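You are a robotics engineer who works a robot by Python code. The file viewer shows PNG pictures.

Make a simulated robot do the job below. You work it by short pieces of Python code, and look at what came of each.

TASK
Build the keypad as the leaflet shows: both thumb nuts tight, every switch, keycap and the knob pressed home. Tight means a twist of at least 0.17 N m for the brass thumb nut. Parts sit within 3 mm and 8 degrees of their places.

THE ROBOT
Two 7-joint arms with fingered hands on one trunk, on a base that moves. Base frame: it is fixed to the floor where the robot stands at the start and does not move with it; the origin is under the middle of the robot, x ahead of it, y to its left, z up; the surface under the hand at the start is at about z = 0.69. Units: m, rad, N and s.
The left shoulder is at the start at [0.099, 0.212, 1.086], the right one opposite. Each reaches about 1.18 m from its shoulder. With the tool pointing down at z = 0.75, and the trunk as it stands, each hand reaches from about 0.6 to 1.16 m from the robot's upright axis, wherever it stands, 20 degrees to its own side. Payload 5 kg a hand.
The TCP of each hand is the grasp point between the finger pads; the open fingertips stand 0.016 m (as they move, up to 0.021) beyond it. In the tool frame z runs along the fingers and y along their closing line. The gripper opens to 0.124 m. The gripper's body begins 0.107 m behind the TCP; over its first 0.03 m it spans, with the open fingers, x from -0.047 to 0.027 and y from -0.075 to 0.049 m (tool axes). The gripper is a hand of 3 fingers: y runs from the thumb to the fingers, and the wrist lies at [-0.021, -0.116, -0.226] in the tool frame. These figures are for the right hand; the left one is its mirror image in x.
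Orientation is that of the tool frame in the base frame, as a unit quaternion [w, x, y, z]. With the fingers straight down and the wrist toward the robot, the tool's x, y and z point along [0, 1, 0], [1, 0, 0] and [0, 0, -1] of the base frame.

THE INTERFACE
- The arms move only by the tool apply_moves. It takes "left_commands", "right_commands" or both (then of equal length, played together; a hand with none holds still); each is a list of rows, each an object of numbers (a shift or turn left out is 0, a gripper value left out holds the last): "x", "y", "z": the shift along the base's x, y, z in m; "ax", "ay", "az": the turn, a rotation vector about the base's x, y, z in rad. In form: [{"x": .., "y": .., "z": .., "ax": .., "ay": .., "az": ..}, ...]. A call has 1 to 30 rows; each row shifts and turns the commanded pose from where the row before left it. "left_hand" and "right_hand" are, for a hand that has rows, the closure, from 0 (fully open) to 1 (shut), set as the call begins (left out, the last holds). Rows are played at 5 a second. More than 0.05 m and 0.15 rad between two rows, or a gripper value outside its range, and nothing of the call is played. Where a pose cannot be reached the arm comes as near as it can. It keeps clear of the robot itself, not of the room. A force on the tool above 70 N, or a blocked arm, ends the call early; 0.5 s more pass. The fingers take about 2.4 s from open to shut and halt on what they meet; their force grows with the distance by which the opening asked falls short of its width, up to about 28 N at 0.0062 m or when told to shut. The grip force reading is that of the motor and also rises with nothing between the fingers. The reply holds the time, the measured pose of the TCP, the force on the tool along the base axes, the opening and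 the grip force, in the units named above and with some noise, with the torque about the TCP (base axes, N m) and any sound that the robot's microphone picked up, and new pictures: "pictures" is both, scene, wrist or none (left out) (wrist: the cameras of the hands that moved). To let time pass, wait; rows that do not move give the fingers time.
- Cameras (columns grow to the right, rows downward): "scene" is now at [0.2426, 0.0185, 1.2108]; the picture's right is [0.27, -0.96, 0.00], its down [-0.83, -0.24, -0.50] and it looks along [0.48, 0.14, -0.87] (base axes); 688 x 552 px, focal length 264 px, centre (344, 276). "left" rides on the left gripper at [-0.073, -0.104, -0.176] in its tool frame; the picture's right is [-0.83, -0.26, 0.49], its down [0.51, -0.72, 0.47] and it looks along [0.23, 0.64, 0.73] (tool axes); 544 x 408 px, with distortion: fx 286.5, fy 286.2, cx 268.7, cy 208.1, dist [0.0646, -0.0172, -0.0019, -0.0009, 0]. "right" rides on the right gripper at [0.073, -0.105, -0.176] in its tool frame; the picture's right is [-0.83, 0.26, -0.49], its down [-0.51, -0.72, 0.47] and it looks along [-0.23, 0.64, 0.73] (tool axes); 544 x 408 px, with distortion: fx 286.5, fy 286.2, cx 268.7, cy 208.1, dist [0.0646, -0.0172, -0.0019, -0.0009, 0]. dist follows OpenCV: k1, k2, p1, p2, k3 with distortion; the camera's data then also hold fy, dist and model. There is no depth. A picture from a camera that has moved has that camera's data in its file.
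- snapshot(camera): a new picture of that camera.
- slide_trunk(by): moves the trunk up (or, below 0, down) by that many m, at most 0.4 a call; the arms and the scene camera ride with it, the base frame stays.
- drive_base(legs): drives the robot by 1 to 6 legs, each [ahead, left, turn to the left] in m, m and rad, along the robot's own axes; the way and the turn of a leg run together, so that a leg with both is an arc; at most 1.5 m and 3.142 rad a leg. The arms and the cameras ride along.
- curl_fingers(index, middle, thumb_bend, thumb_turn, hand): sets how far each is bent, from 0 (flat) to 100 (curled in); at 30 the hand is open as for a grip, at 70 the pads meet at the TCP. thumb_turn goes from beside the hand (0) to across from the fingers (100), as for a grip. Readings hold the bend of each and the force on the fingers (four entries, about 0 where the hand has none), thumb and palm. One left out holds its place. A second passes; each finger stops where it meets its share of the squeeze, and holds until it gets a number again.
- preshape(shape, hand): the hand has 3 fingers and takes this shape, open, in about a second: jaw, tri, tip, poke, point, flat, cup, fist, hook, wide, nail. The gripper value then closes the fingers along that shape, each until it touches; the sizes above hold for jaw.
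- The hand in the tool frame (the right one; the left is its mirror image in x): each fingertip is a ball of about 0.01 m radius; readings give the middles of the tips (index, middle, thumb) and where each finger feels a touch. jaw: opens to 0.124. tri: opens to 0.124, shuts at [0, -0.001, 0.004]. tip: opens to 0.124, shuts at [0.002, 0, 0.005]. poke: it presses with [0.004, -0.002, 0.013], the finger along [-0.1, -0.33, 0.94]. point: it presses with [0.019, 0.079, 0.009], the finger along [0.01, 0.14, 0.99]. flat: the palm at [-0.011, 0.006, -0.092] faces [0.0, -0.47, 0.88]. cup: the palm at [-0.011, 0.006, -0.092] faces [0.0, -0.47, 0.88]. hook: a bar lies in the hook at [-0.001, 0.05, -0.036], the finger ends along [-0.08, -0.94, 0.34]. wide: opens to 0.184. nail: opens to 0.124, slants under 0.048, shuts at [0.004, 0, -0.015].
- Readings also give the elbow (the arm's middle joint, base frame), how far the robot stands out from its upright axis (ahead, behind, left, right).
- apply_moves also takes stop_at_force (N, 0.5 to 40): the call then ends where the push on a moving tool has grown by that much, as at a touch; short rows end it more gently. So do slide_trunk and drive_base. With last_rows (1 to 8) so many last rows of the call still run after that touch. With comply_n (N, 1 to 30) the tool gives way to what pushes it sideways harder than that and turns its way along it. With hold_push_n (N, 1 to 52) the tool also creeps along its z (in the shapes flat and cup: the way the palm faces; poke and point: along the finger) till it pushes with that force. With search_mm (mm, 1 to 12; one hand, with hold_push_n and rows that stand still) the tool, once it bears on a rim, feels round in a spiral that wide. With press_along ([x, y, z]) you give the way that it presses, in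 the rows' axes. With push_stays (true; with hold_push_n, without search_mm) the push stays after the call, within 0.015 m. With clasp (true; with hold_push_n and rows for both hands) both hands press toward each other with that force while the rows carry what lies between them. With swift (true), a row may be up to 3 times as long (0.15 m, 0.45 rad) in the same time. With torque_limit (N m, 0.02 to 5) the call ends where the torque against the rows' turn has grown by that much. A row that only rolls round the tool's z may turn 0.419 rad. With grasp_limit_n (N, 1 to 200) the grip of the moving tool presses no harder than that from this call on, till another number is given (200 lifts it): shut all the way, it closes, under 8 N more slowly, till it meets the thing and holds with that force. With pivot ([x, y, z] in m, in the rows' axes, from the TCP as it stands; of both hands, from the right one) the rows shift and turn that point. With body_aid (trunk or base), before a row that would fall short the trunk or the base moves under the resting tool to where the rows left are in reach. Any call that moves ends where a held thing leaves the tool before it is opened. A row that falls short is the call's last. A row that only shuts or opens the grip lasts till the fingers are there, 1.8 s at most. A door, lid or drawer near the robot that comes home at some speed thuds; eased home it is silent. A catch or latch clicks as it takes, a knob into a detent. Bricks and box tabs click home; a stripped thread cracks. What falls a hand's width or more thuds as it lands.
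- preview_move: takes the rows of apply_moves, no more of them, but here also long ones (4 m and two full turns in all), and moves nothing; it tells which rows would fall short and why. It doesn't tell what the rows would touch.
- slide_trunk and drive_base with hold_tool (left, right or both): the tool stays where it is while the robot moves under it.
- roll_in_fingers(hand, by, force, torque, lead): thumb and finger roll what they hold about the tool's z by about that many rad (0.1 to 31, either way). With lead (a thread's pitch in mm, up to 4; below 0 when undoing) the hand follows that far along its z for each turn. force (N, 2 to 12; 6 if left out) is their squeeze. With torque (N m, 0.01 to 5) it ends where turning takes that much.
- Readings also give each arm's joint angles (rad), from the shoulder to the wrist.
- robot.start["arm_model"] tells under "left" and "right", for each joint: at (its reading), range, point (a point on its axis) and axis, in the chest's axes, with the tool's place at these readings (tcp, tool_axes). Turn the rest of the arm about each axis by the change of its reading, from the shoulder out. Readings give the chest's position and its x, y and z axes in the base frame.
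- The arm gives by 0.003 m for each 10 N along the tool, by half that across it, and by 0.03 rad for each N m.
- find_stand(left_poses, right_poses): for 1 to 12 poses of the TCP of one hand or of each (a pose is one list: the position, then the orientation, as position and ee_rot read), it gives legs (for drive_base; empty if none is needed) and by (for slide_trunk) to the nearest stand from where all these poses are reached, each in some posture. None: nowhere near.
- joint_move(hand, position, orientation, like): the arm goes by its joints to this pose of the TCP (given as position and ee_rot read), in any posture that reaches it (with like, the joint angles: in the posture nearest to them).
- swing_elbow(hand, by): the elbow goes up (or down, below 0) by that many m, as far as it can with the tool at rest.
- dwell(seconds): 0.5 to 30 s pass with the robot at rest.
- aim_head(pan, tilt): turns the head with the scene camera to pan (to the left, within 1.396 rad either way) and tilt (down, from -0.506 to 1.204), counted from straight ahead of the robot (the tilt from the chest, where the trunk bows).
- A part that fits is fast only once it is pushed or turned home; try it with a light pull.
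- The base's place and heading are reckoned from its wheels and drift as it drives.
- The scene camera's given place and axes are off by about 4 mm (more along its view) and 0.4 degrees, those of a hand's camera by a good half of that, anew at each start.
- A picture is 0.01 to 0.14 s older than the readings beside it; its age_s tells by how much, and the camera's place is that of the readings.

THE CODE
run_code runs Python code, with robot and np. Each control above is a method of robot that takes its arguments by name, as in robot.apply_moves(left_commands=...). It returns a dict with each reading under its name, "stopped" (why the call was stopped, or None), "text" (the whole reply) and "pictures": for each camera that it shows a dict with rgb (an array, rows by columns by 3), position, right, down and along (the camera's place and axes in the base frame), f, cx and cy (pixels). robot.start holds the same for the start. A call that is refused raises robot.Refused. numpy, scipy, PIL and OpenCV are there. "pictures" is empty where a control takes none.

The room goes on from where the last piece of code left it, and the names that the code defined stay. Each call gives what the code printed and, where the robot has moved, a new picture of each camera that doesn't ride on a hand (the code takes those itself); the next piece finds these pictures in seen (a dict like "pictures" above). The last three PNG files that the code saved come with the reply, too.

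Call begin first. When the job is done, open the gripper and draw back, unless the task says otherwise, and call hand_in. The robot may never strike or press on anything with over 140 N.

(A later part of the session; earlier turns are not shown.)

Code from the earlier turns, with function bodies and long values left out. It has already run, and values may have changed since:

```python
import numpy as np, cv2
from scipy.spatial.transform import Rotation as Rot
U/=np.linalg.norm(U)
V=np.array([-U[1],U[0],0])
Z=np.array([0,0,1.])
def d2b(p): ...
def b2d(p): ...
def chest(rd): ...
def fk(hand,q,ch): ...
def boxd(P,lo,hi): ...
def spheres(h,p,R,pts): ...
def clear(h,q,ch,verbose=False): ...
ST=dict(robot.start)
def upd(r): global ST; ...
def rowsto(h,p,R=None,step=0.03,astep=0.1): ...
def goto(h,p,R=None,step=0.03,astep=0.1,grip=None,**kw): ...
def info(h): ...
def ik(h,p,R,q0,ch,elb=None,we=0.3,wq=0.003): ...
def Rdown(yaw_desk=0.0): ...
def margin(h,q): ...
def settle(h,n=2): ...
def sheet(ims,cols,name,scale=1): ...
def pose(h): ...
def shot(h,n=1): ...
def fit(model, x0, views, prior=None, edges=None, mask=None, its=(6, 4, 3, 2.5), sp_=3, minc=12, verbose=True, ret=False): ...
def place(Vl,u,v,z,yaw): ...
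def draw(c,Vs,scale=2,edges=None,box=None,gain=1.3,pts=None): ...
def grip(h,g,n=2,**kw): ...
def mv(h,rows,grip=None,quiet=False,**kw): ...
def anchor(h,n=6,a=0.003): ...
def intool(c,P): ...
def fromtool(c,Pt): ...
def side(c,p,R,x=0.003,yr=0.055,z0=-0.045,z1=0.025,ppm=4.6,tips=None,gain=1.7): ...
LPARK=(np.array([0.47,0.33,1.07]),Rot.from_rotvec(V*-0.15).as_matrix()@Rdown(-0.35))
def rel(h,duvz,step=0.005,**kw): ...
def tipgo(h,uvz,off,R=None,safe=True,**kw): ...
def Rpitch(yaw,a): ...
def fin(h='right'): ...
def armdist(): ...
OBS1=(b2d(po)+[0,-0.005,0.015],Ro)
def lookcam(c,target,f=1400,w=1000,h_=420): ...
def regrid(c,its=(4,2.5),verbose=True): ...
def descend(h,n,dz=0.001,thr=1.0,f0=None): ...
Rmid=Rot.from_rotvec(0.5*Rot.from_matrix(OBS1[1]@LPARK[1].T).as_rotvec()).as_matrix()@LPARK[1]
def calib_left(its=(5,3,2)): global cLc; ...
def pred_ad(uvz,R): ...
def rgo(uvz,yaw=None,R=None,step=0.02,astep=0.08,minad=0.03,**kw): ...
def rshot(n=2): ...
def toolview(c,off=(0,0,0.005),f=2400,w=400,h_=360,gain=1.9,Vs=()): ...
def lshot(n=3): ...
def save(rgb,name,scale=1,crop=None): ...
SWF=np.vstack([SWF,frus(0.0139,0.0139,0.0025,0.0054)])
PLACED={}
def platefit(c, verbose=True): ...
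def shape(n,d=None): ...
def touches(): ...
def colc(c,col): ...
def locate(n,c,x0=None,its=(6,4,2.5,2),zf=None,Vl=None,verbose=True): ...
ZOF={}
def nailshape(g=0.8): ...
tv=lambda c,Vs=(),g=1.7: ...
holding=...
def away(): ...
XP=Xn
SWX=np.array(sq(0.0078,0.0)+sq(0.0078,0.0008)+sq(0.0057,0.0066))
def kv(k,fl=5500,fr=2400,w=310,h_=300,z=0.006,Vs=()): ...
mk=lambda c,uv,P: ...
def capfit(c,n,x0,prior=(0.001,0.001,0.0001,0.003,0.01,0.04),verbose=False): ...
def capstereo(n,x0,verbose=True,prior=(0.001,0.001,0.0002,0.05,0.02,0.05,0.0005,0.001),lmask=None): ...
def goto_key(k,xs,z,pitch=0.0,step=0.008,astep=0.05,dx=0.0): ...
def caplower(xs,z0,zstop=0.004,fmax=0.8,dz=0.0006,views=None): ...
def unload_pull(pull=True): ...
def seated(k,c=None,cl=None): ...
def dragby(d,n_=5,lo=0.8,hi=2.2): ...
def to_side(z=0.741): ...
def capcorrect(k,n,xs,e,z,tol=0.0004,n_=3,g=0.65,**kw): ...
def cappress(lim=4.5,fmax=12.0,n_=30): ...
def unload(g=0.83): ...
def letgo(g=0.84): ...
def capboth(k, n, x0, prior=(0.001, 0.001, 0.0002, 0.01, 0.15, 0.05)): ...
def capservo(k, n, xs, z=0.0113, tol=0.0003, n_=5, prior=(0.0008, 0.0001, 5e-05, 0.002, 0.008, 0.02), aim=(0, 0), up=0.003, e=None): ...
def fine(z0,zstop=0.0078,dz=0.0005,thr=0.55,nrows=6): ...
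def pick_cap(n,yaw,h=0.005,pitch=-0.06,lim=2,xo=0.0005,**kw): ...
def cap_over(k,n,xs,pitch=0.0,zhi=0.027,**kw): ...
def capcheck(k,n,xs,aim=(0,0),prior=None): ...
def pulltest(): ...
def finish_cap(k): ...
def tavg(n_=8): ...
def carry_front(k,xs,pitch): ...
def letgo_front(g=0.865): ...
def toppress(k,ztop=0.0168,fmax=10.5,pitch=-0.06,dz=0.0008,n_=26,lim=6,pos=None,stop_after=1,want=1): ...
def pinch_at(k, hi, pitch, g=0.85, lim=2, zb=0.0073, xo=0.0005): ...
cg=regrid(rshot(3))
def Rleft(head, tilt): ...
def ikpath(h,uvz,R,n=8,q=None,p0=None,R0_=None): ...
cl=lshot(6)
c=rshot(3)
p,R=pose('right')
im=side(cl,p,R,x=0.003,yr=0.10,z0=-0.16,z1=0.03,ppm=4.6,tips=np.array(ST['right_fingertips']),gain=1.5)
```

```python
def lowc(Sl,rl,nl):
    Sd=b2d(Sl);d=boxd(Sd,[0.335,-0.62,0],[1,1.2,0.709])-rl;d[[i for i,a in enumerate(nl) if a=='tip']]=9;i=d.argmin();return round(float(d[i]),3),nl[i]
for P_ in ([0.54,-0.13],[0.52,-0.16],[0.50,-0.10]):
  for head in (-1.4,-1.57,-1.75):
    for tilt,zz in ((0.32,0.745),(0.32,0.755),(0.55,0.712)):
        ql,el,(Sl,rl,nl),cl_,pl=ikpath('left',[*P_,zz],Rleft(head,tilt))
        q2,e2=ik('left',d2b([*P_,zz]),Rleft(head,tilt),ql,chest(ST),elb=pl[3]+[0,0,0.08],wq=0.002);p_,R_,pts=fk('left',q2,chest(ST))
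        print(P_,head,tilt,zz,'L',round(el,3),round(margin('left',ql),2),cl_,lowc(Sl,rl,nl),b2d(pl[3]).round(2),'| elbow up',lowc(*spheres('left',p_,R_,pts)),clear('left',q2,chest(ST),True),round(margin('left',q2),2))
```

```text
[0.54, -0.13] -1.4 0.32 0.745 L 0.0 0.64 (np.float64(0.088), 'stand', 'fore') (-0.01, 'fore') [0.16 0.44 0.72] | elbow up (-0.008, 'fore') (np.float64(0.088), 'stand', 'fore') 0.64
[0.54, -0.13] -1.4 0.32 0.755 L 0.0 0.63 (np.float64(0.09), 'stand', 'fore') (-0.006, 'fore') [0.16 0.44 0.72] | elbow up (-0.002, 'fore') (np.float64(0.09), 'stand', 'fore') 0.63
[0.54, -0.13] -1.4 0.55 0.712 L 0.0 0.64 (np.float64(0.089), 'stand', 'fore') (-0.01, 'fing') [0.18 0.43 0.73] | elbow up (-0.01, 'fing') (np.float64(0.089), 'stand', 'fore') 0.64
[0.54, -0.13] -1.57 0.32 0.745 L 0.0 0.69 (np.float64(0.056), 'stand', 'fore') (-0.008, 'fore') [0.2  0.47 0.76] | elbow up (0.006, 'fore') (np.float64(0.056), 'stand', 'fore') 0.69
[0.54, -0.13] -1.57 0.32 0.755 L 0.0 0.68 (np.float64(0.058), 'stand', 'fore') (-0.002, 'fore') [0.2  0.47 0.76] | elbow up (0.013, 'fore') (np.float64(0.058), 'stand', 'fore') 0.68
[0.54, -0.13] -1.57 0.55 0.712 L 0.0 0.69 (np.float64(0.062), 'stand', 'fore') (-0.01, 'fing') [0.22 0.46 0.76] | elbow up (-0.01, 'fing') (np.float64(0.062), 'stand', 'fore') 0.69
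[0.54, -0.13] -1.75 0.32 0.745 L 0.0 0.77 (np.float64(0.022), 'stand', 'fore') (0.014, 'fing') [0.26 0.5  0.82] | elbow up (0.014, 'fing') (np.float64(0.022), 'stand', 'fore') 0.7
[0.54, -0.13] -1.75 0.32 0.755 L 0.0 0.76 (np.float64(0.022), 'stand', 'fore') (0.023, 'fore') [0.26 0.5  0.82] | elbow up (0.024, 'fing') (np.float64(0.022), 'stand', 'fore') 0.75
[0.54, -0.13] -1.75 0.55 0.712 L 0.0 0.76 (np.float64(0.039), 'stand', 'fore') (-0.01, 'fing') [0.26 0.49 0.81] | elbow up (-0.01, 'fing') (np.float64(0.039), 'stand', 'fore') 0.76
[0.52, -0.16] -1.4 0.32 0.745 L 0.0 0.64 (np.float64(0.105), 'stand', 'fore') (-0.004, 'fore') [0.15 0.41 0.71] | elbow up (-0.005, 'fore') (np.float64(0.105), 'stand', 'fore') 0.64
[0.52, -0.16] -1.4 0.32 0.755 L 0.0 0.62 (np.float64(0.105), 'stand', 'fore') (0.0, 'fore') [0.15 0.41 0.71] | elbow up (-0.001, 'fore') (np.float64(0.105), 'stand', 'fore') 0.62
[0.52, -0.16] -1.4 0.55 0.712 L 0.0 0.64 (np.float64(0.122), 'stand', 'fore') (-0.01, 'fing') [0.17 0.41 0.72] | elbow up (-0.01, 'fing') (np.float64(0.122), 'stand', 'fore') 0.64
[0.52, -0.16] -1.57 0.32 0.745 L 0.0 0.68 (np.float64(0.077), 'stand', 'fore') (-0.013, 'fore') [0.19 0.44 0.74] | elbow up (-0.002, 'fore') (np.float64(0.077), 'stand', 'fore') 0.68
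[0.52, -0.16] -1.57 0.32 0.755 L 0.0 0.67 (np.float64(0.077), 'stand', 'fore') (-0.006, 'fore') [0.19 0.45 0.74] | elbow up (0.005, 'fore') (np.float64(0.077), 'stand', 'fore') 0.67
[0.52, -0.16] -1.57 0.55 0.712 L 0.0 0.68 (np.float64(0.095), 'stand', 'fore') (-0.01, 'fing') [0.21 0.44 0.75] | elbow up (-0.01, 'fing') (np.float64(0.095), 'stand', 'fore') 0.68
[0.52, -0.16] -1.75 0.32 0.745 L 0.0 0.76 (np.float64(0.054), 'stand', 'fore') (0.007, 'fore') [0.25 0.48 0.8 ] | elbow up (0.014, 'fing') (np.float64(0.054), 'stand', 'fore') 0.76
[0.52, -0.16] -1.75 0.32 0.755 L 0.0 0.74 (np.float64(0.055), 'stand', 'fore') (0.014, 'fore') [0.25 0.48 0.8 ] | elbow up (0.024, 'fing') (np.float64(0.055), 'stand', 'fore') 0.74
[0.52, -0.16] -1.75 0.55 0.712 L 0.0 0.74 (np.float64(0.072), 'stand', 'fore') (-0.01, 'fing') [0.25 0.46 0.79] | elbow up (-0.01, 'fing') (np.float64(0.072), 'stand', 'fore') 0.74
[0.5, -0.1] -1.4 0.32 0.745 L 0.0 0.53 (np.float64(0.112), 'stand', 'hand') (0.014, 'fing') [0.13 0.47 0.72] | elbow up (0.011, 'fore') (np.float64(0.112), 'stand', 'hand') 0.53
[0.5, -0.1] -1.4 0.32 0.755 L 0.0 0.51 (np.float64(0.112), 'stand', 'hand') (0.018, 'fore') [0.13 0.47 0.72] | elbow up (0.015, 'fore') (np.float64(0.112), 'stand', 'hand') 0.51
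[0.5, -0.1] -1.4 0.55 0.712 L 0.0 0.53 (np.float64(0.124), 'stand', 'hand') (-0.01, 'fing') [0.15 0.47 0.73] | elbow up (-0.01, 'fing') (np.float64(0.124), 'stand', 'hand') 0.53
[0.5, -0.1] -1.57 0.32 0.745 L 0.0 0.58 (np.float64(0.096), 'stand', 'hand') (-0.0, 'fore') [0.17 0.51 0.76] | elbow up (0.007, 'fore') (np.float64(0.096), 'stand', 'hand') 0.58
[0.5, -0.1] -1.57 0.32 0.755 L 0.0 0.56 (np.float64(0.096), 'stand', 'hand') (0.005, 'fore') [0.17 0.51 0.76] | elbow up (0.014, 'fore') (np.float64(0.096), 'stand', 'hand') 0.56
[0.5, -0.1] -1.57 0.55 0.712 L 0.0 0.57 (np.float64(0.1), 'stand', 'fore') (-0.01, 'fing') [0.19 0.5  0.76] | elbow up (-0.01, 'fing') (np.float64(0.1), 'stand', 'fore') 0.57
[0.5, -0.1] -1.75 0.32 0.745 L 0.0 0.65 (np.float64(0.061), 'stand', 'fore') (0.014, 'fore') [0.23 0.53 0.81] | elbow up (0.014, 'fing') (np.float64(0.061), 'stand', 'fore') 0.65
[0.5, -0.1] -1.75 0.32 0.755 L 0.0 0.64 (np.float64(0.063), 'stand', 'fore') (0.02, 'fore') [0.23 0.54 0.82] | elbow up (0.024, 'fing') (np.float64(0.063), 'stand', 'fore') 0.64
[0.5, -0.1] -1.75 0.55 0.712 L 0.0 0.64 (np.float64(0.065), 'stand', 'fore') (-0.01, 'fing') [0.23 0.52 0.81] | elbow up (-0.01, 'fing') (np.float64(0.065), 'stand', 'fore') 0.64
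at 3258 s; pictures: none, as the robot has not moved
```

```python
rgo([0.76,-0.18,0.765],R=Rpitch(0.3,0.0),step=0.015,mincl=0.008,minad=0.02);nailshape(0.85);grip('right',0.85,1,grasp_limit_n=2)
rgo([0.80,-0.16,0.76],R=Rpitch(XP[3],0.1),step=0.012,mincl=0.008,minad=0.02);anchor('right',6)
k='red';n='k_red';pinch_at(k,0.0042,0.17)
grip('right',1.0,10,grasp_limit_n=2);grip('right',1.0,3);fin();print(touches(),b2d(np.array(ST['right_mean force'])).round(1))
cg0=regrid(rshot(3),verbose=False);z_seat=pose('right')[0][2]
for i in range(4):
    r=mv('right',[dict(z=0.001)]+[dict(z=0)]*4);print(b2d(np.array(ST['right_mean force'])).round(1),np.array(ST['right_finger forces'])[[0,4]],touches())
sheet(kv(k,6500,2300,450,400,z=0.011),2,'a.png')
```

```text
[([0.1, 0.0, 0.0], 0.2), ([0.1, 0.1, 0.0], 0.7), ([0.1, 0.0, 0.0], -1.4), ([0.0, 0.0, 0.0], 0.0), ([0.0, 0.0, 0.0], 0.1), ([0.0, 0.0, 0.0], 0.0), ([0.1, 0.0, 0.0], 0.0), ([0.1, 0.0, 0.0], -0.5)]
nail point vs key [ 0.4  0.3 14. ] wanted z 13.0 [0.13, 0.16, 0.2]
  gap 0.0077 ff [2.4, 0.1, 0.0, 0.0, 2.4, 0.1] tips [[6.5, 12.9, -14.0], [3.0, -17.2, -16.0]] z 0.7276 F [-0.3, -0.5, 0.6] grip 1.8 t 3282.7
[[-0.0009, 0.0067, -0.0053], None, [-0.0034, -0.0091, -0.0054]] [0.5 0.3 0.3]
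[ 0.2 -0.4 -0.1] [2.5 2.3] [[-0.0012, 0.0059, -0.006], None, [-0.0032, -0.0088, -0.0044]]
[-0.   0.   0.1] [2.5 2.3] [[-0.0012, 0.0054, -0.0062], None, [-0.0028, -0.0085, -0.0054]]
[-0.  0.  0.] [2.4 2.3] [[-0.0013, 0.0065, -0.0064], None, [-0.0032, -0.0091, -0.0046]]
[-0.  0.  0.] [2.2 2.5] [[-0.0007, 0.0061, -0.005], None, [-0.0027, -0.0089, -0.0056]]
at 3287 s; pictures: scene, a.png
```

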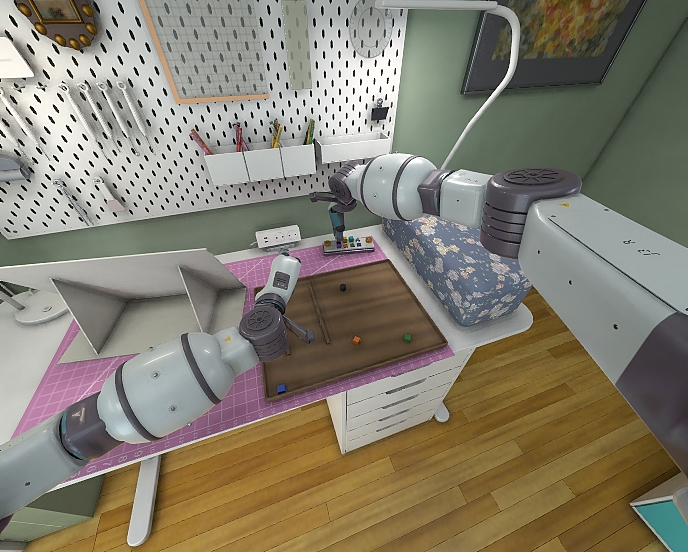

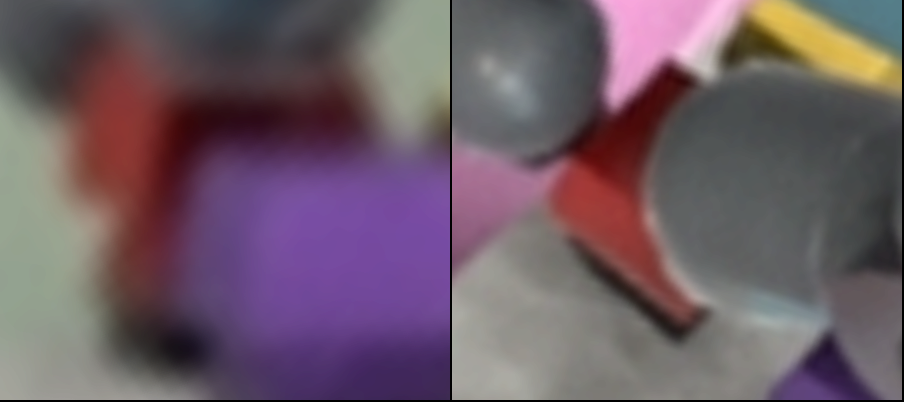

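```python
mv('right',[dict(z=-0.001)]*4+[dict(z=0)]*2)
for i in range(12):
    F=b2d(np.array(ST['right_mean force']));d=np.where(np.abs(F[:2])>0.5,np.clip(F[:2]*0.0003,-0.0004,0.0004),0);w=d2b([*d,-0.0007])
    r=mv('right',[dict(x=float(w[0]),y=float(w[1]),z=float(w[2]))]+[dict(z=0)]*3);F=b2d(np.array(ST['right_mean force']));t=touches()
    zt=regrid(rshot(2),verbose=False)['tool'][0][2]-cg0['tool'][0][2]
    print('dz %.1f'%(zt*1000),F.round(1),np.array(ST['right_finger forces'])[[0,4]],t)
    if zt<-0.0017 or F[2]>6.5 or t[2][1]<-0.0125 or np.linalg.norm(F[:2])>2: break
unload();tavg(6);print(regrid(rshot(2),verbose=False)['tool'][0][2]-cg0['tool'][0][2])
sheet(kv(k,6500,2300,450,400,z=0.011),2,'a.png')
```

```text
dz 0.0 [ 1.4 -0.2  1.2] [3.3 2.2] [[-0.0003, 0.0064, -0.0066], None, [-0.004, -0.009, -0.006]]
dz -0.1 [ 0.8 -0.3  2.2] [3.5 2.5] [[-0.0008, 0.0056, -0.0061], None, [-0.002, -0.0082, -0.0061]]
dz -0.4 [ 0.6 -0.5  3.7] [3.7 3.3] [[0.0, 0.0055, -0.0067], None, [-0.0035, -0.0087, -0.0058]]
dz -0.6 [-0.3 -0.1  4.4] [3.4 3.7] [[-0.0007, 0.0069, -0.0064], None, [-0.0029, -0.0092, -0.006]]
dz -1.0 [ 0.1 -0.4  4.8] [4.1 4.1] [[-0.0002, 0.0049, -0.0069], None, [-0.0034, -0.0109, -0.0061]]
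dz -1.0 [0.4 0.2 5.3] [4.1 4.4] [[0.0004, 0.0062, -0.007], None, [-0.0033, -0.0101, -0.0058]]
dz -2.7 [ 0.1 -0.3  4.6] [3.7 3.4] [[0.0003, 0.0058, -0.0062], None, [-0.0018, -0.0098, -0.0057]]
unloaded [-0.   0.2  0.3]
touch [[-0.1, 5.7, -7.2], [-2.1, -9.9, -6.0]] width 15.5 mid -2.10 gap 0.008 t 3298.4
-0.0024656415020503086
at 3298 s; pictures: scene, a.png
```

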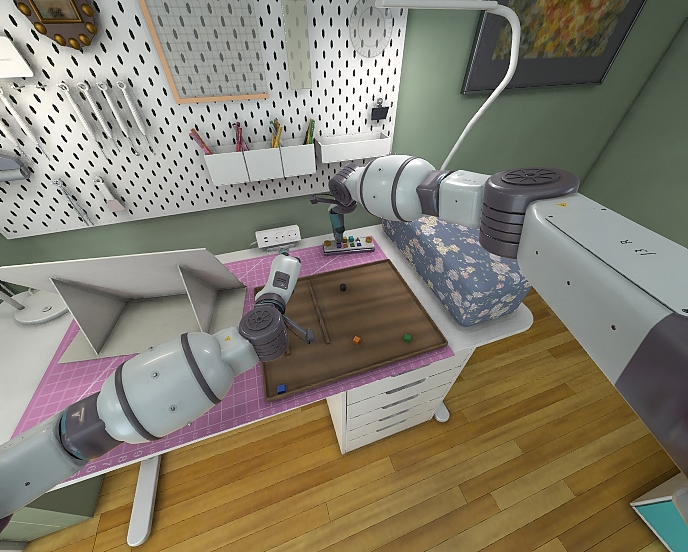

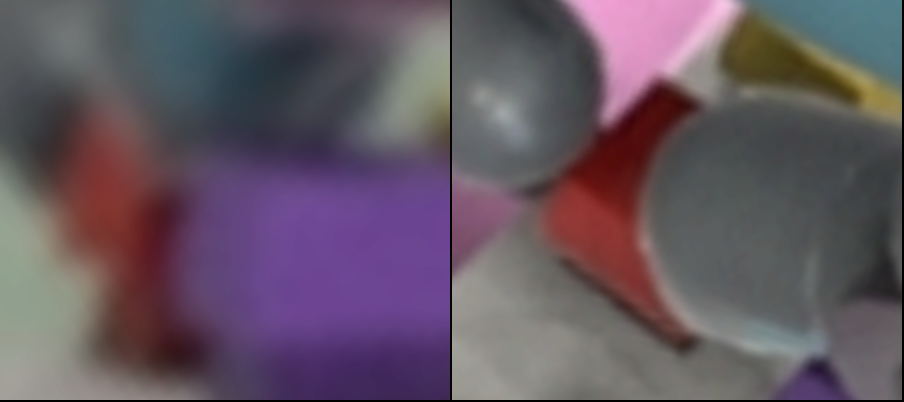

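```python
zs=pose('right')[0][2];print(zs)
mv('right',[dict(z=0.002)]*3+[dict(z=0.004)]*5);holding(0.7)
p=b2d(pose('right')[0]);kw=dict(step=0.008,astep=0.03,mincl=0.008,minad=0.015)
rgo([0.775,-0.165,p[2]],**kw);holding(0.7)
rgo([0.72,-0.18,zs+0.010],**kw);holding(0.7)
rgo([0.66,-0.19,zs-0.001],**kw);holding(0.7)
rgo([0.615,-0.19,zs-0.0157+0.004],**kw);holding(0.7);settle('right',2)
zf,hit,F=fine(0.004,zstop=-0.003,dz=0.0007,nrows=4,thr=0.7)
ims=[tv(rshot(2))]
if hit:
    mv('right',[dict(z=0.0005)]+[dict(z=0)]*2);grip('right',0.87,5);fin();rel('right',[0,0,0.012],0.003);settle('right',2)
    del PLACED['red']
ims.append(tv(rshot(2)));c=rshot(3);sheet(ims,2,'a.png');save(c['rgb'],'b.png',2)
```

```text
0.7251062053825913
  cap z 3.3 [-0.05 -0.13  0.19] [1.7 1.9]
  cap z 2.6 [ 0.03  0.14 -0.26] [1.7 1.8]
  cap z 1.9 [ 0.33 -0.   -0.2 ] [1.7 1.8]
  cap z 1.2 [-0.08  0.26  0.19] [1.7 1.8]
  cap z 0.5 [ 0.25  0.13 -0.11] [1.7 1.8]
  cap z -0.2 [-0.12  0.03  0.92] [2.3 2. ]
  gap 0.0156 ff [0.0, 0.0, 0.0, 0.0, 0.0, 0.0] tips [[4.5, 18.1, -14.2], [2.4, -19.2, -16.6]] z 0.7094 F [0.3, -0.4, 0.1] grip 0.1 t 3318.2
at 3320 s; pictures: scene, a.png, b.png
```

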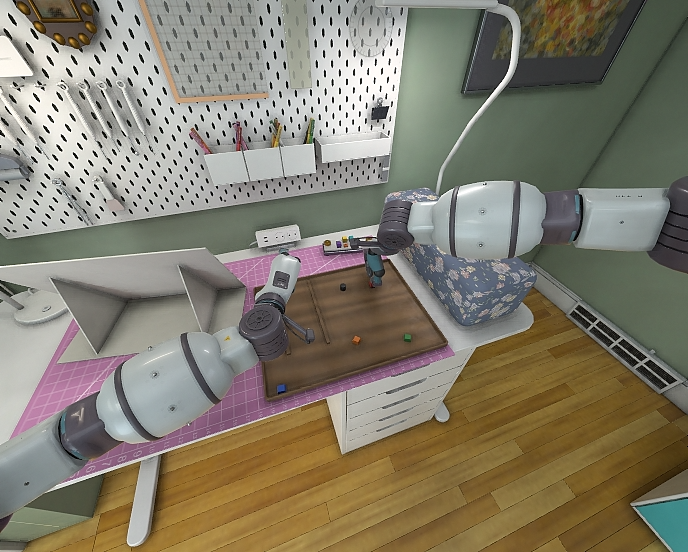

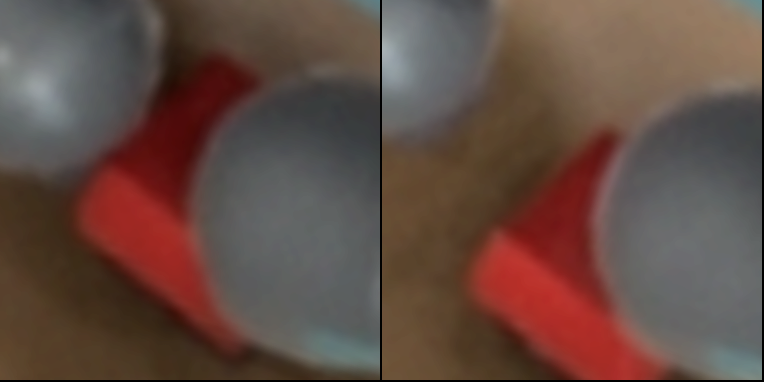

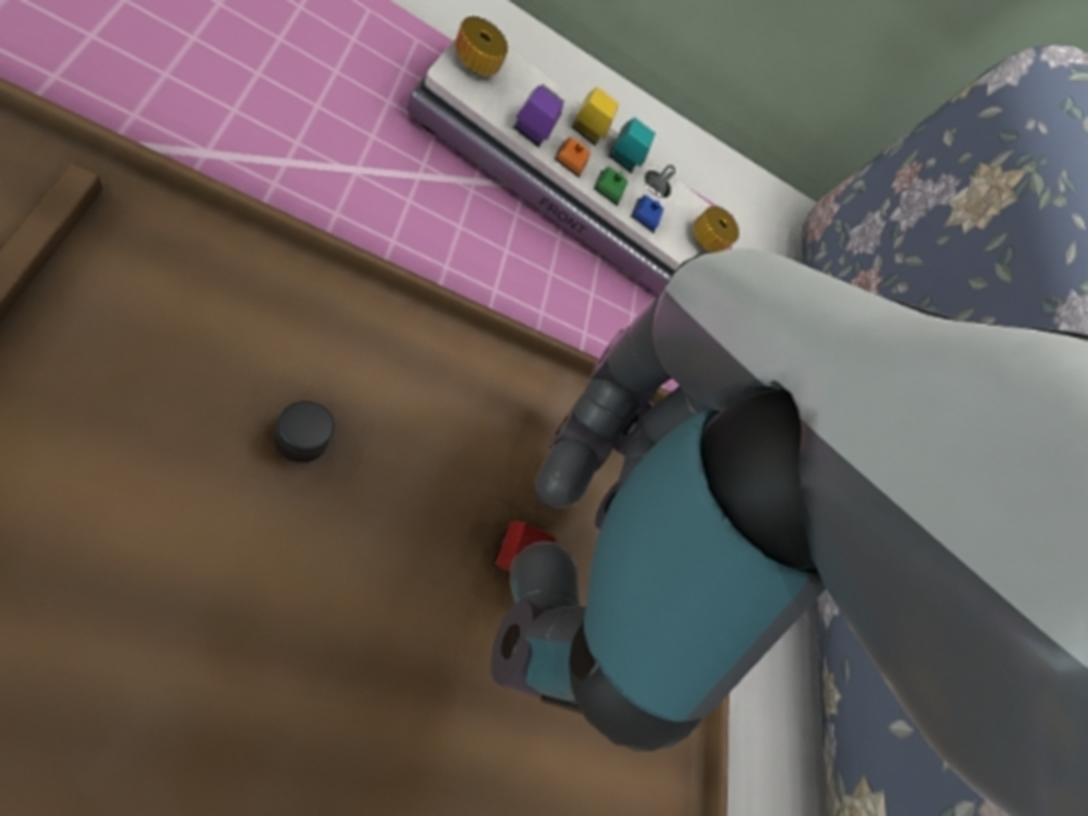

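```python
rgo([0.612,-0.195,0.745],R=Rpitch(-0.18,0),step=0.008,mincl=0.008,minad=0.02);anchor('right',4);settle('right',3)
ZOF['a_red']=0.698
def locA(c,x0,zf=0.698+0.0123):
    return locate('k_red',c,x0,zf=zf)
rgo([0.605,-0.225,0.745],R=Rpitch(-0.18,0),step=0.008,mincl=0.008,minad=0.02);settle('right',3)
c=rshot(3);xa,im=locA(c,np.array([0.611,-0.189,-0.18]));ims=[im]
HEAD=-1.78;BETA=0.12;TILT=0.45
hv_=np.array([np.cos(HEAD),np.sin(HEAD),0]);yL=np.array([-np.sin(HEAD),np.cos(HEAD),0]);aa=np.cos(BETA)*np.array([0,0,1])+np.sin(BETA)*hv_
PM=np.array([0.53,-0.16,0.733]);RL=Rleft(HEAD,TILT);RR_=Rpitch(HEAD+np.pi,-BETA);zL=b2d(RL[:,2])
print('right at pick',pred_ad([xa[0],xa[1],0.718],Rdown(xa[2]+np.pi/2)),'right at meet',pred_ad(PM+0.014*aa,RR_))
q=None;p0=None;R0_=None
for uvz,R in (([0.58,0.0,0.84],Rleft(-0.9,0.6)),(PM-0.09*zL+[0,0,0.02],RL),(PM-0.05*zL,RL),(PM,RL)):
    pa,Ra=(pose('left') if p0 is None else (p0,R0_));dr=Rot.from_matrix(R@Ra.T).as_rotvec()
    for t in (0.25,0.5,0.75,1):
        pt=pa+(d2b(uvz)-pa)*t;Rt=Rot.from_rotvec(dr*t).as_matrix()@Ra
        q,e=ik('left',pt,Rt,np.array(ST['left_joint angles']) if q is None else q,chest(ST),wq=0.02);p_,R_,pts=fk('left',q,chest(ST));S_=spheres('left',p_,R_,pts)
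        print(b2d(pt).round(3),round(e,3),round(margin('left',q),2),clear('left',q,chest(ST),True),lowc(*S_))
    p0,R0_=d2b(uvz),R
sheet(ims,1,'a.png')
```

```text
fit n 52 med|e| 0.19 inl 1.00 [ 0.6123 -0.1898 -0.1155]
right at pick (0.131, (np.float64(0.011), 'bolster', 'fore'), np.float64(0.0001)) right at meet (0.124, (np.float64(0.028), 'bolster', 'fore'), np.float64(0.0001))
[0.649 0.046 0.796] 0.0 0.53 (np.float64(0.061), 'stand', 'hand') (0.062, 'fore')
[0.626 0.03  0.811] 0.0 0.47 (np.float64(0.07), 'stand', 'hand') (0.059, 'fore')
[0.603 0.015 0.825] 0.0 0.42 (np.float64(0.068), 'stand', 'hand') (0.057, 'fore')
[0.58 0.   0.84] 0.0 0.37 (np.float64(0.066), 'stand', 'hand') (0.061, 'fore')
[ 0.572 -0.02   0.828] 0.0 0.38 (np.float64(0.069), 'stand', 'hand') (0.057, 'fore')
[ 0.563 -0.04   0.816] 0.0 0.44 (np.float64(0.061), 'stand', 'hand') (0.052, 'fore')
[ 0.555 -0.061  0.804] 0.0 0.52 (np.float64(0.059), 'stand', 'hand') (0.051, 'fore')
[ 0.547 -0.081  0.792] 0.0 0.64 (np.float64(0.026), 'stand', 'fore') (0.064, 'fore')
[ 0.545 -0.09   0.783] 0.0 0.66 (np.float64(0.025), 'stand', 'fore') (0.056, 'fore')
[ 0.543 -0.098  0.773] 0.0 0.67 (np.float64(0.024), 'stand', 'fore') (0.047, 'fing')
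[ 0.541 -0.107  0.764] 0.0 0.69 (np.float64(0.023), 'stand', 'fore') (0.038, 'fing')
[ 0.539 -0.116  0.755] 0.0 0.7 (np.float64(0.022), 'stand', 'fore') (0.029, 'fing')
[ 0.537 -0.127  0.749] 0.0 0.72 (np.float64(0.025), 'stand', 'fore') (0.023, 'fing')
[ 0.535 -0.138  0.744] 0.0 0.73 (np.float64(0.036), 'stand', 'fore') (0.018, 'fing')
[ 0.532 -0.149  0.738] 0.0 0.74 (np.float64(0.047), 'stand', 'fore') (0.012, 'fing')
[ 0.53  -0.16   0.733] 0.0 0.76 (np.float64(0.058), 'stand', 'fore') (0.007, 'fing')
at 3326 s; pictures: scene, a.png
```

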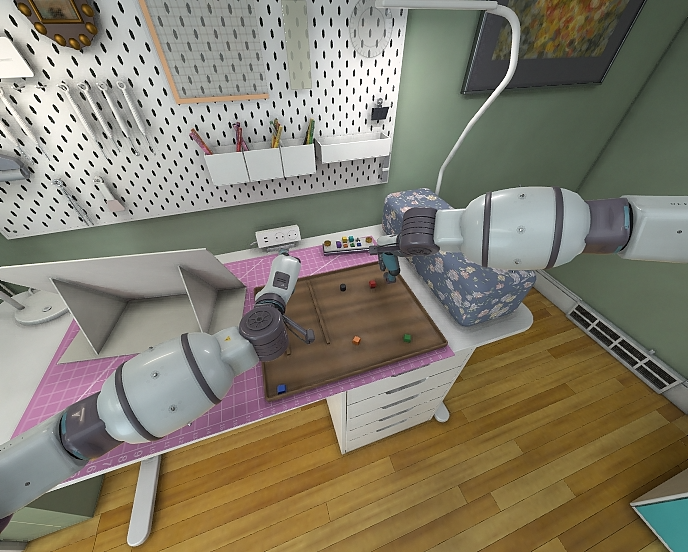

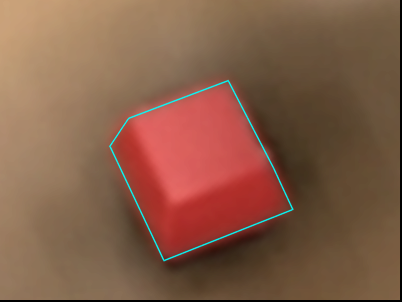

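```python
PM=np.array([0.52,-0.168,0.735]);LEFT_IN=False
kw=dict(mincl=0.008,minad=0.02)
rgo([0.63,-0.19,0.775],R=Rdown(0.4),step=0.015,**kw);upd(robot.preshape(shape='tip',hand='right'));grip('right',0.78,2,grasp_limit_n=6)
rgo([0.63,-0.19,0.775],R=Rdown(1.36),step=0.015,**kw);info('right')
upd(robot.preshape(shape='tip',hand='left'));grip('left',0.76,3,grasp_limit_n=6);print(ST['left_fingertips'],ST['left_finger_gap'])
def lgo(uvz,R,seg=0.04,aseg=0.25,step=0.015,astep=0.07,mincl=0.012,minlow=0.0,minad=0.015):
    p0,R0_=pose('left');p1=d2b(uvz);dr=Rot.from_matrix(R@R0_.T).as_rotvec();n_=int(np.ceil(max(np.linalg.norm(p1-p0)/seg,np.linalg.norm(dr)/aseg,1)))
    for i in range(1,n_+1):
        p=p0+(p1-p0)*i/n_;Ri=Rot.from_rotvec(dr*i/n_).as_matrix()@R0_
        pv=robot.preview_move(left_commands=rowsto('left',p,Ri))['text']
        if not pv.startswith('every'): raise RuntimeError(pv[:300])
        r=goto('left',p,Ri,step,astep);q=np.array(ST['left_joint angles']);cl_=clear('left',q,chest(ST),True);lc=lowc(*spheres('left',*fk('left',q,chest(ST))));ad=armdist()
        print(' ',b2d(p).round(3),cl_,lc,ad,b2d(ST['left_elbow']).round(2))
        if r['stopped'] or cl_[0]<mincl or lc[0]<minlow or ad<minad: raise RuntimeError(f"tight {r['stopped']} {cl_} {lc} {ad}")
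lgo([0.57,0.0,0.835],Rleft(-0.9,0.6))
lgo(PM-0.075*zL+[0,0,0.02],RL)
info('left')
```

```text
right t 3334.4 desk [ 0.6303 -0.1898  0.775 ] base [0.658  0.0205 0.775 ] F [0.3, -0.6, -0.4] gap 0.0283 ff [0.1, 0.0, 0.0, 0.0, 0.1, 0.1] elbow [ 0.2282 -0.4815  1.0869] q [2.021, 0.887, -1.646, 1.435, 2.087, -1.005, -1.098] (np.float64(0.07), 'bolster', 'fore')
[[-0.0021, 0.0236, 0.0049], [0.0129, -0.0042, -0.057], [-0.0002, -0.0259, 0.0023]] 0.0315
  [0.657 0.052 0.789] (np.float64(0.057), 'stand', 'hand') (0.057, 'thumb') 0.135 [0.27 0.53 0.84]
  [0.643 0.043 0.797] (np.float64(0.061), 'stand', 'hand') (0.063, 'fore') 0.138 [0.25 0.51 0.82]
  [0.628 0.035 0.804] (np.float64(0.068), 'stand', 'hand') (0.059, 'fore') 0.131 [0.24 0.5  0.8 ]
  [0.614 0.026 0.812] (np.float64(0.073), 'stand', 'hand') (0.06, 'fore') 0.124 [0.23 0.48 0.78]
  [0.599 0.017 0.82 ] (np.float64(0.069), 'stand', 'hand') (0.057, 'fore') 0.12 [0.21 0.46 0.76]
  [0.585 0.009 0.827] (np.float64(0.067), 'stand', 'hand') (0.06, 'fore') 0.118 [0.19 0.44 0.74]
  [ 0.57  -0.     0.835] (np.float64(0.067), 'stand', 'hand') (0.064, 'fore') 0.116 [0.17 0.42 0.72]
  [ 0.561 -0.025  0.823] (np.float64(0.075), 'stand', 'hand') (0.059, 'fore') 0.098 [0.17 0.45 0.73]
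  [ 0.552 -0.051  0.811] (np.float64(0.073), 'stand', 'hand') (0.052, 'fore') 0.083 [0.19 0.48 0.75]
  [ 0.543 -0.076  0.8  ] (np.float64(0.075), 'stand', 'fore') (0.048, 'fore') 0.064 [0.21 0.51 0.78]
  [ 0.534 -0.102  0.788] (np.float64(0.035), 'stand', 'fore') (0.057, 'fore') 0.037 [0.25 0.52 0.82]
left t 3351.8 desk [ 0.5341 -0.1021  0.7877] base [0.5388 0.073  0.7877] F [-0.8, 0.0, -0.3] gap 0.0315 ff [0.0, 0.0, 0.0, 0.0, 0.1, 0.2] elbow [0.2525 0.5186 0.8215] q [1.279, 0.553, -1.058, 1.874, 0.759, -0.515, 1.401] (np.float64(0.035), 'stand', 'fore')
at 3352 s; pictures: scene
```

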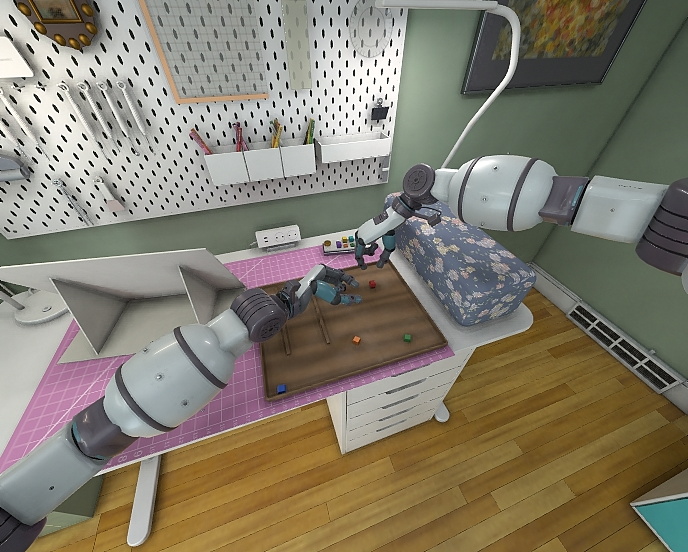

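```python
lgo(PM-0.05*zL,RL,minad=0.0);anchor('left',6);settle('left',3)
PT=np.array([0.0015,-0.0003,0.004]);yp=xa[2]+np.pi/2-0.04
kw=dict(mincl=0.006,minad=0.0)
rgo([0.6123,-0.1898,0.745],R=Rdown(yp),step=0.008,**kw);anchor('right',6);settle('right',3)
c=rshot(3);cl=shot('left',3)
def AV(x,z0=0.698): return [place(shape('k_red'),x[0],x[1],z0+0.0123,x[2]),place(SWX,x[0],x[1],z0+0.005,x[2]),place(SWF[:8],x[0],x[1],z0,x[2])]
P=d2b([xa[0],xa[1],0.71])
ims=[draw(lookcam(c,P,2200,450,400),AV(xa)[:1],1,gain=1.7),draw(lookcam(cl,P,3000,450,400),AV(xa),1,gain=1.9)]
tipgo('right',[xa[0],xa[1],0.7143+0.012],PT,R=Rdown(yp),step=0.004,mincl=0.006);descend('right',12,0.001,0.35);settle('right',3)
c=rshot(3);cl=shot('left',3)
ims+=[draw(lookcam(c,P,2200,450,400),AV(xa)[:1],1,gain=1.7),draw(lookcam(cl,P,3000,450,400),AV(xa),1,gain=1.9)]
sheet(ims,4,'a.png');sheet([c['rgb'],cl['rgb']],2,'b.png',1.7);info('right')
```

```text
[ 0.529 -0.124  0.757] (np.float64(0.031), 'stand', 'fore') (0.031, 'fing') 0.035 [0.25 0.5  0.8 ]
[([0.0, 0.1, 0.1], 0.2), ([0.0, 0.0, 0.0], 0.8), ([0.0, 0.0, 0.0], 0.1), ([0.0, 0.0, 0.0], 0.7), ([0.0, 0.0, 0.0], 0.4), ([0.0, 0.0, 0.1], -0.7), ([0.0, 0.0, 0.0], -0.5), ([0.0, 0.0, 0.0], -1.0), ([0.0, 0.0, 0.0], -0.1), ([0.0, 0.0, 0.0], 0.1), ([0.0, 0.0, 0.0], 0.4), ([0.0, 0.1, 0.0], -0.6)]
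right t 3370.8 desk [ 0.6139 -0.1901  0.7182] base [0.6425 0.015  0.7182] F [0.6, 0.4, 0.2] gap 0.0283 ff [0.1, 0.0, 0.0, 0.1, 0.0, 0.0] elbow [ 0.2236 -0.4773  1.0637] q [1.941, 0.878, -1.651, 1.419, 2.091, -0.979, -1.199] (np.float64(0.02), 'bolster', 'fore')
at 3371 s; pictures: scene, a.png, b.png
```

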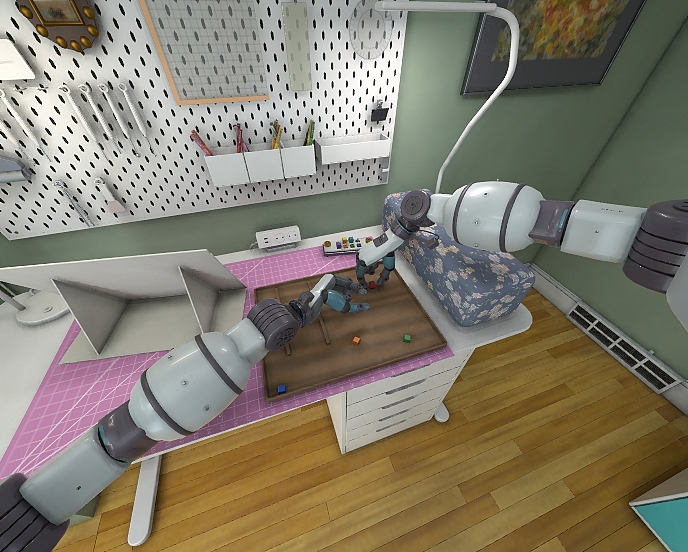

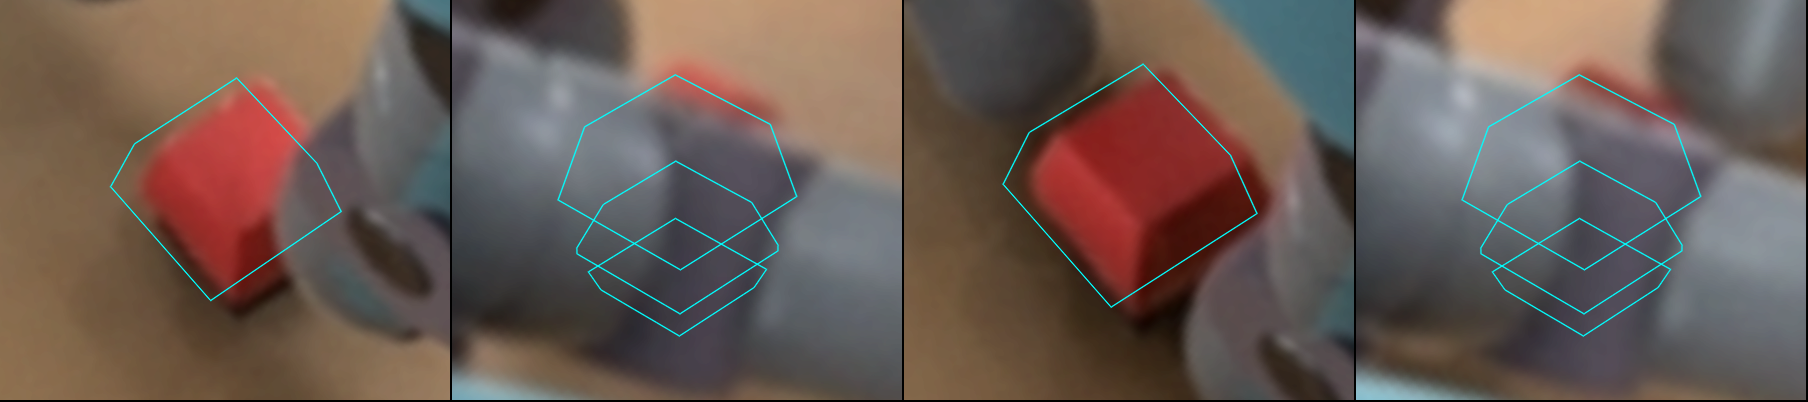

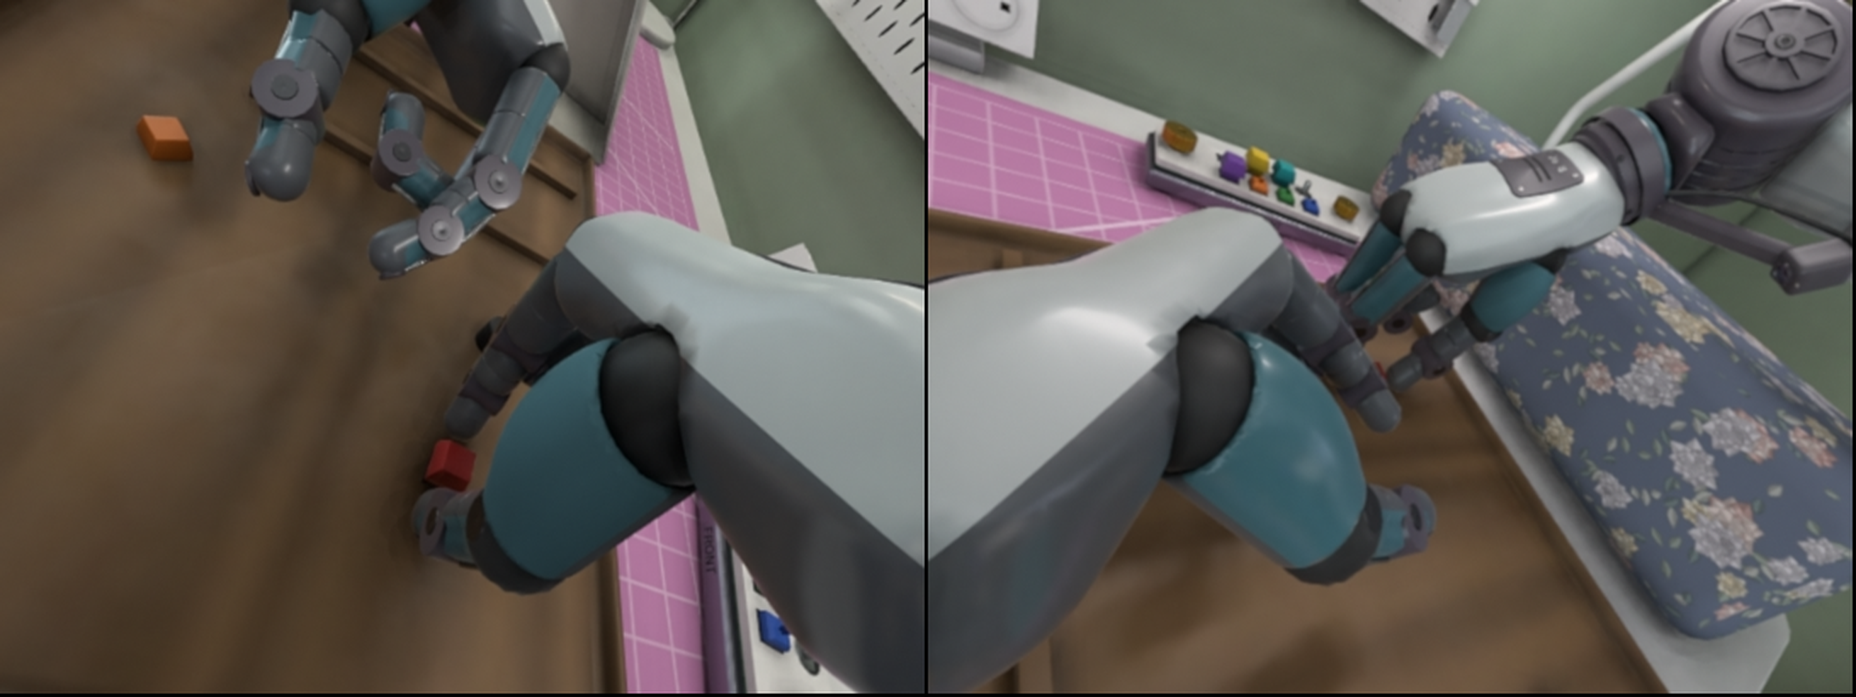

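```python
def tipmask(c,uv,P):
    ok=np.ones(len(P),bool);t=c['tips'];w=P-c['position'];w=w/np.linalg.norm(w,axis=1,keepdims=True);sx=1 if c['hand']=='right' else -1
    sp_=[(t[0]+s*np.array([0,0.011,-0.016]),0.0108) for s in (0,0.5,1)]+[(t[2]+s*np.array([0,-0.016,-0.024]),0.0115+0.003*s) for s in (0,0.5,1)]+[(t[2]+np.array([0.003*sx,-0.024,-0.06]),0.015)]
    for q,rr in sp_:
        d=fromtool(c,np.array(q)+[0,-0.0015,0])-c['position'];L=np.linalg.norm(d);front=np.linalg.norm(P-c['position'],axis=1)>L-0.004
        ok&=(np.linalg.norm(np.cross(w,d/L),axis=1)*L>rr)|~front
    return ok
def locA2(c,x0):
    m=lambda x,c:place(shape('k_red'),x[0],x[1],0.698+0.0123,x[2])
    x=fit(m,x0,[colc(c,'red')],prior=[0.01,0.01,0.3],mask=tipmask,its=(5,3,2),minc=14,sp_=1.2)
    print('cap centre (h=4) in tool',(intool(c,d2b([x[0],x[1],0.7143]))*1000).round(2));return x,draw(lookcam(c,d2b([x[0],x[1],0.713]),2200,450,400),[m(x,c)],1,gain=1.7)
x,im=locA2(c,xa+[0.002,-0.002,0]);ims=[im]
tipgo('right',[x[0],x[1],0.7143],PT+[0,-0.002,0],R=Rdown(x[2]+np.pi/2-0.03),step=0.002,astep=0.02,mincl=0.006);settle('right',3)
c=rshot(3);x,im=locA2(c,x);ims.append(im)
grip('right',1.0,10,grasp_limit_n=5);grip('right',1.0,3);fin();tavg(5);ims.append(toolview(rshot(3),(0.002,-0.002,0.004),2200,450,400,1.7))
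rel('right',[0,0,0.004],0.0015);settle('right',25);fin();tavg(5);ims.append(toolview(rshot(3),(0.002,-0.002,0.004),2200,450,400,1.7))
sheet(ims,4,'a.png')
```

```text
fit n 67 med|e| 0.20 inl 0.90 [ 0.6136 -0.1918 -0.1132]
cap centre (h=4) in tool [ 0.   -1.72  3.92]
fit n 58 med|e| 0.13 inl 0.98 [ 0.6139 -0.1918 -0.1252]
cap centre (h=4) in tool [ 1.15 -2.3   4.  ]
  gap 0.0151 ff [4.9, 0.1, 0.0, 0.0, 4.8, 0.1] tips [[2.7, 16.4, 4.4], [0.2, -17.6, 3.9]] z 0.7183 F [0.2, 0.9, 0.4] grip 5.8 t 3375.7
touch [[2.0, 8.0, 6.2], [0.8, -9.3, 5.0]] width 17.3 mid -0.63 gap 0.0151 t 3377.2
  gap 0.0151 ff [4.7, 0.0, 0.0, 0.0, 4.6, 0.0] tips [[2.7, 16.4, 4.4], [0.2, -17.6, 3.9]] z 0.7229 F [-0.3, 0.1, -0.8] grip 4.9 t 3383.1
touch [[2.2, 8.3, 6.0], [1.0, -8.9, 5.2]] width 17.1 mid -0.29 gap 0.0151 t 3384.6
at 3385 s; pictures: scene, a.png
```

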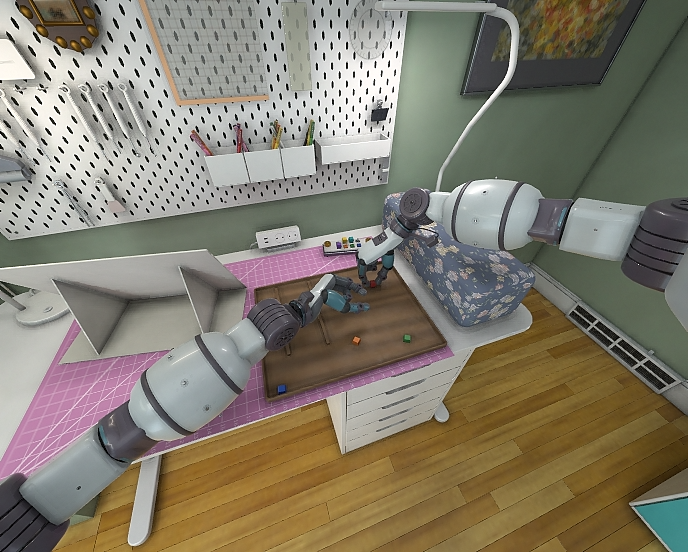

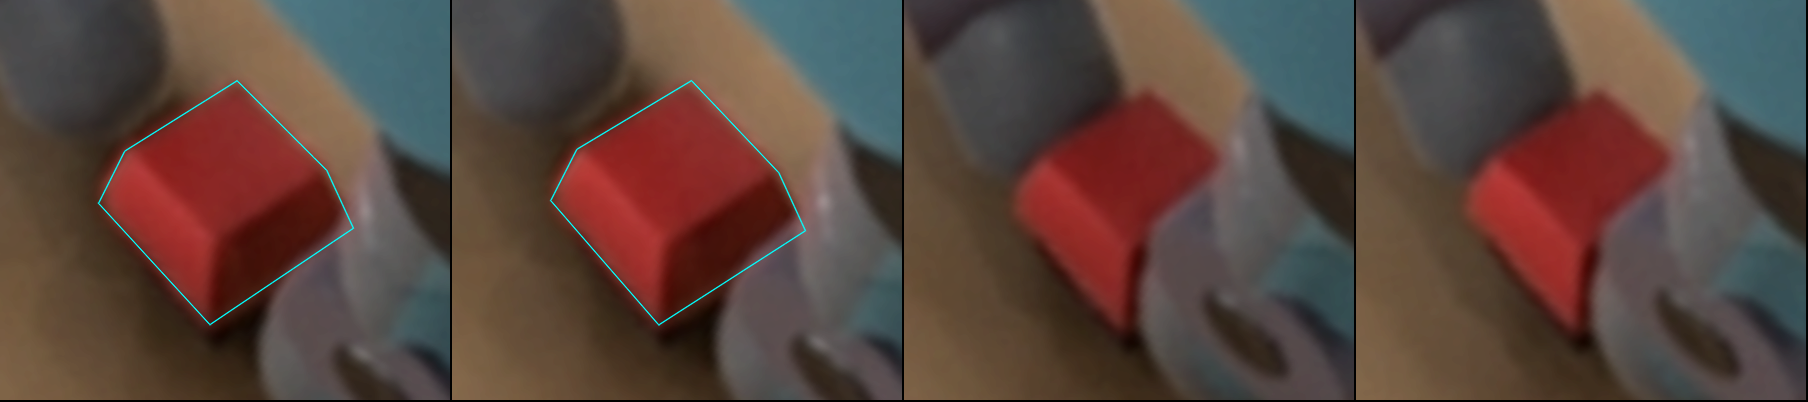

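```python
def handpts(h,p=None,R=None,tips=None):
    sx=1 if h=='right' else -1;t=np.array(ST[h+'_fingertips'] if tips is None else tips)*[sx,1,1]*1000
    if p is None: p,R=pose(h)
    di=t[0,1]-19;dt=t[2,1]+19
    ch=[([t[0],t[0]+[0,11,-16],[4,40+di*0.5,-43],[4,38,-100]],10.5),([t[2],t[2]+[0,-16,-24],[3,-46+dt*0.5,-62]],12),([[3,-46+dt*0.5,-62],[3,-40,-120]],19),([[-17,38,-100],[-17,40,-43],[-16,4,-39],t[1]],10.5),([[-6,30,-110],[-8,-30,-140]],26)]
    S=[];r=[]
    for pts,rr in ch:
        pts=np.array(pts,float)
        for a,b in zip(pts[:-1],pts[1:]):
            for s in np.linspace(0,1,5): S.append(p+R@((a+(b-a)*s)*[sx,1,1]/1000));r.append(rr/1000)
    return np.array(S),np.array(r)
def hgap(Rr=None,Ll=None):
    A,ra=Rr or handpts('right');B_,rb=Ll or handpts('left');return round(float((np.linalg.norm(A[:,None]-B_[None],axis=2)-ra[:,None]-rb[None]).min())*1000,1)
grip('left',0.68,3);print(ST['left_fingertips'])
AR=np.array([0.0015,-0.0005,0.0138]);AL=np.array([-0.0012,-0.001,0.004])
p0,R0_=pose('right');way=[(b2d(p0)+[0,-0.005,0.022],R0_),(b2d(d2b(PM+0.04*hv_)-Rdown(HEAD+np.pi)@AR),Rdown(HEAD+np.pi)),(b2d(d2b(PM)-RR_@AR),RR_)]
pa,Ra=b2d(p0),R0_
for pb,Rb in way:
    dr=Rot.from_matrix(Rb@Ra.T).as_rotvec();print([hgap(handpts('right',d2b(pa+(pb-pa)*t),Rot.from_rotvec(dr*t).as_matrix()@Ra)) for t in np.linspace(0,1,6)],pred_ad(pb,Rb)[1]);pa,Ra=pb,Rb
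print('left approach',[hgap(handpts('right',d2b(pb),Rb),handpts('left',d2b(PM-s*zL)-RL@AL,RL)) for s in (0.05,0.04,0.03,0.02,0.01,0)])
tl=np.array(ST['left_fingertips']);tl[0,1]=0.016;tl[2,1]=-0.018;print('closed',hgap(handpts('right',d2b(pb),Rb),handpts('left',d2b(PM)-RL@AL,RL,tl)))
```

```text
[[-0.0009, 0.0284, 0.0048], [0.0129, -0.0042, -0.057], [0.001, -0.031, 0.0026]]
[34.1, 35.0, 36.3, 37.7, 39.1, 40.7] (np.float64(0.041), 'bolster', 'fore')
[40.7, 29.5, 20.8, 18.0, 25.0, 33.8] (np.float64(0.04), 'bolster', 'fore')
[33.8, 29.9, 26.6, 21.9, 17.1, 13.3] (np.float64(0.031), 'bolster', 'fore')
left approach [15.0, 11.4, 8.7, 6.9, 7.8, 10.5]
closed 1.1
at 3386 s; pictures: scene
```

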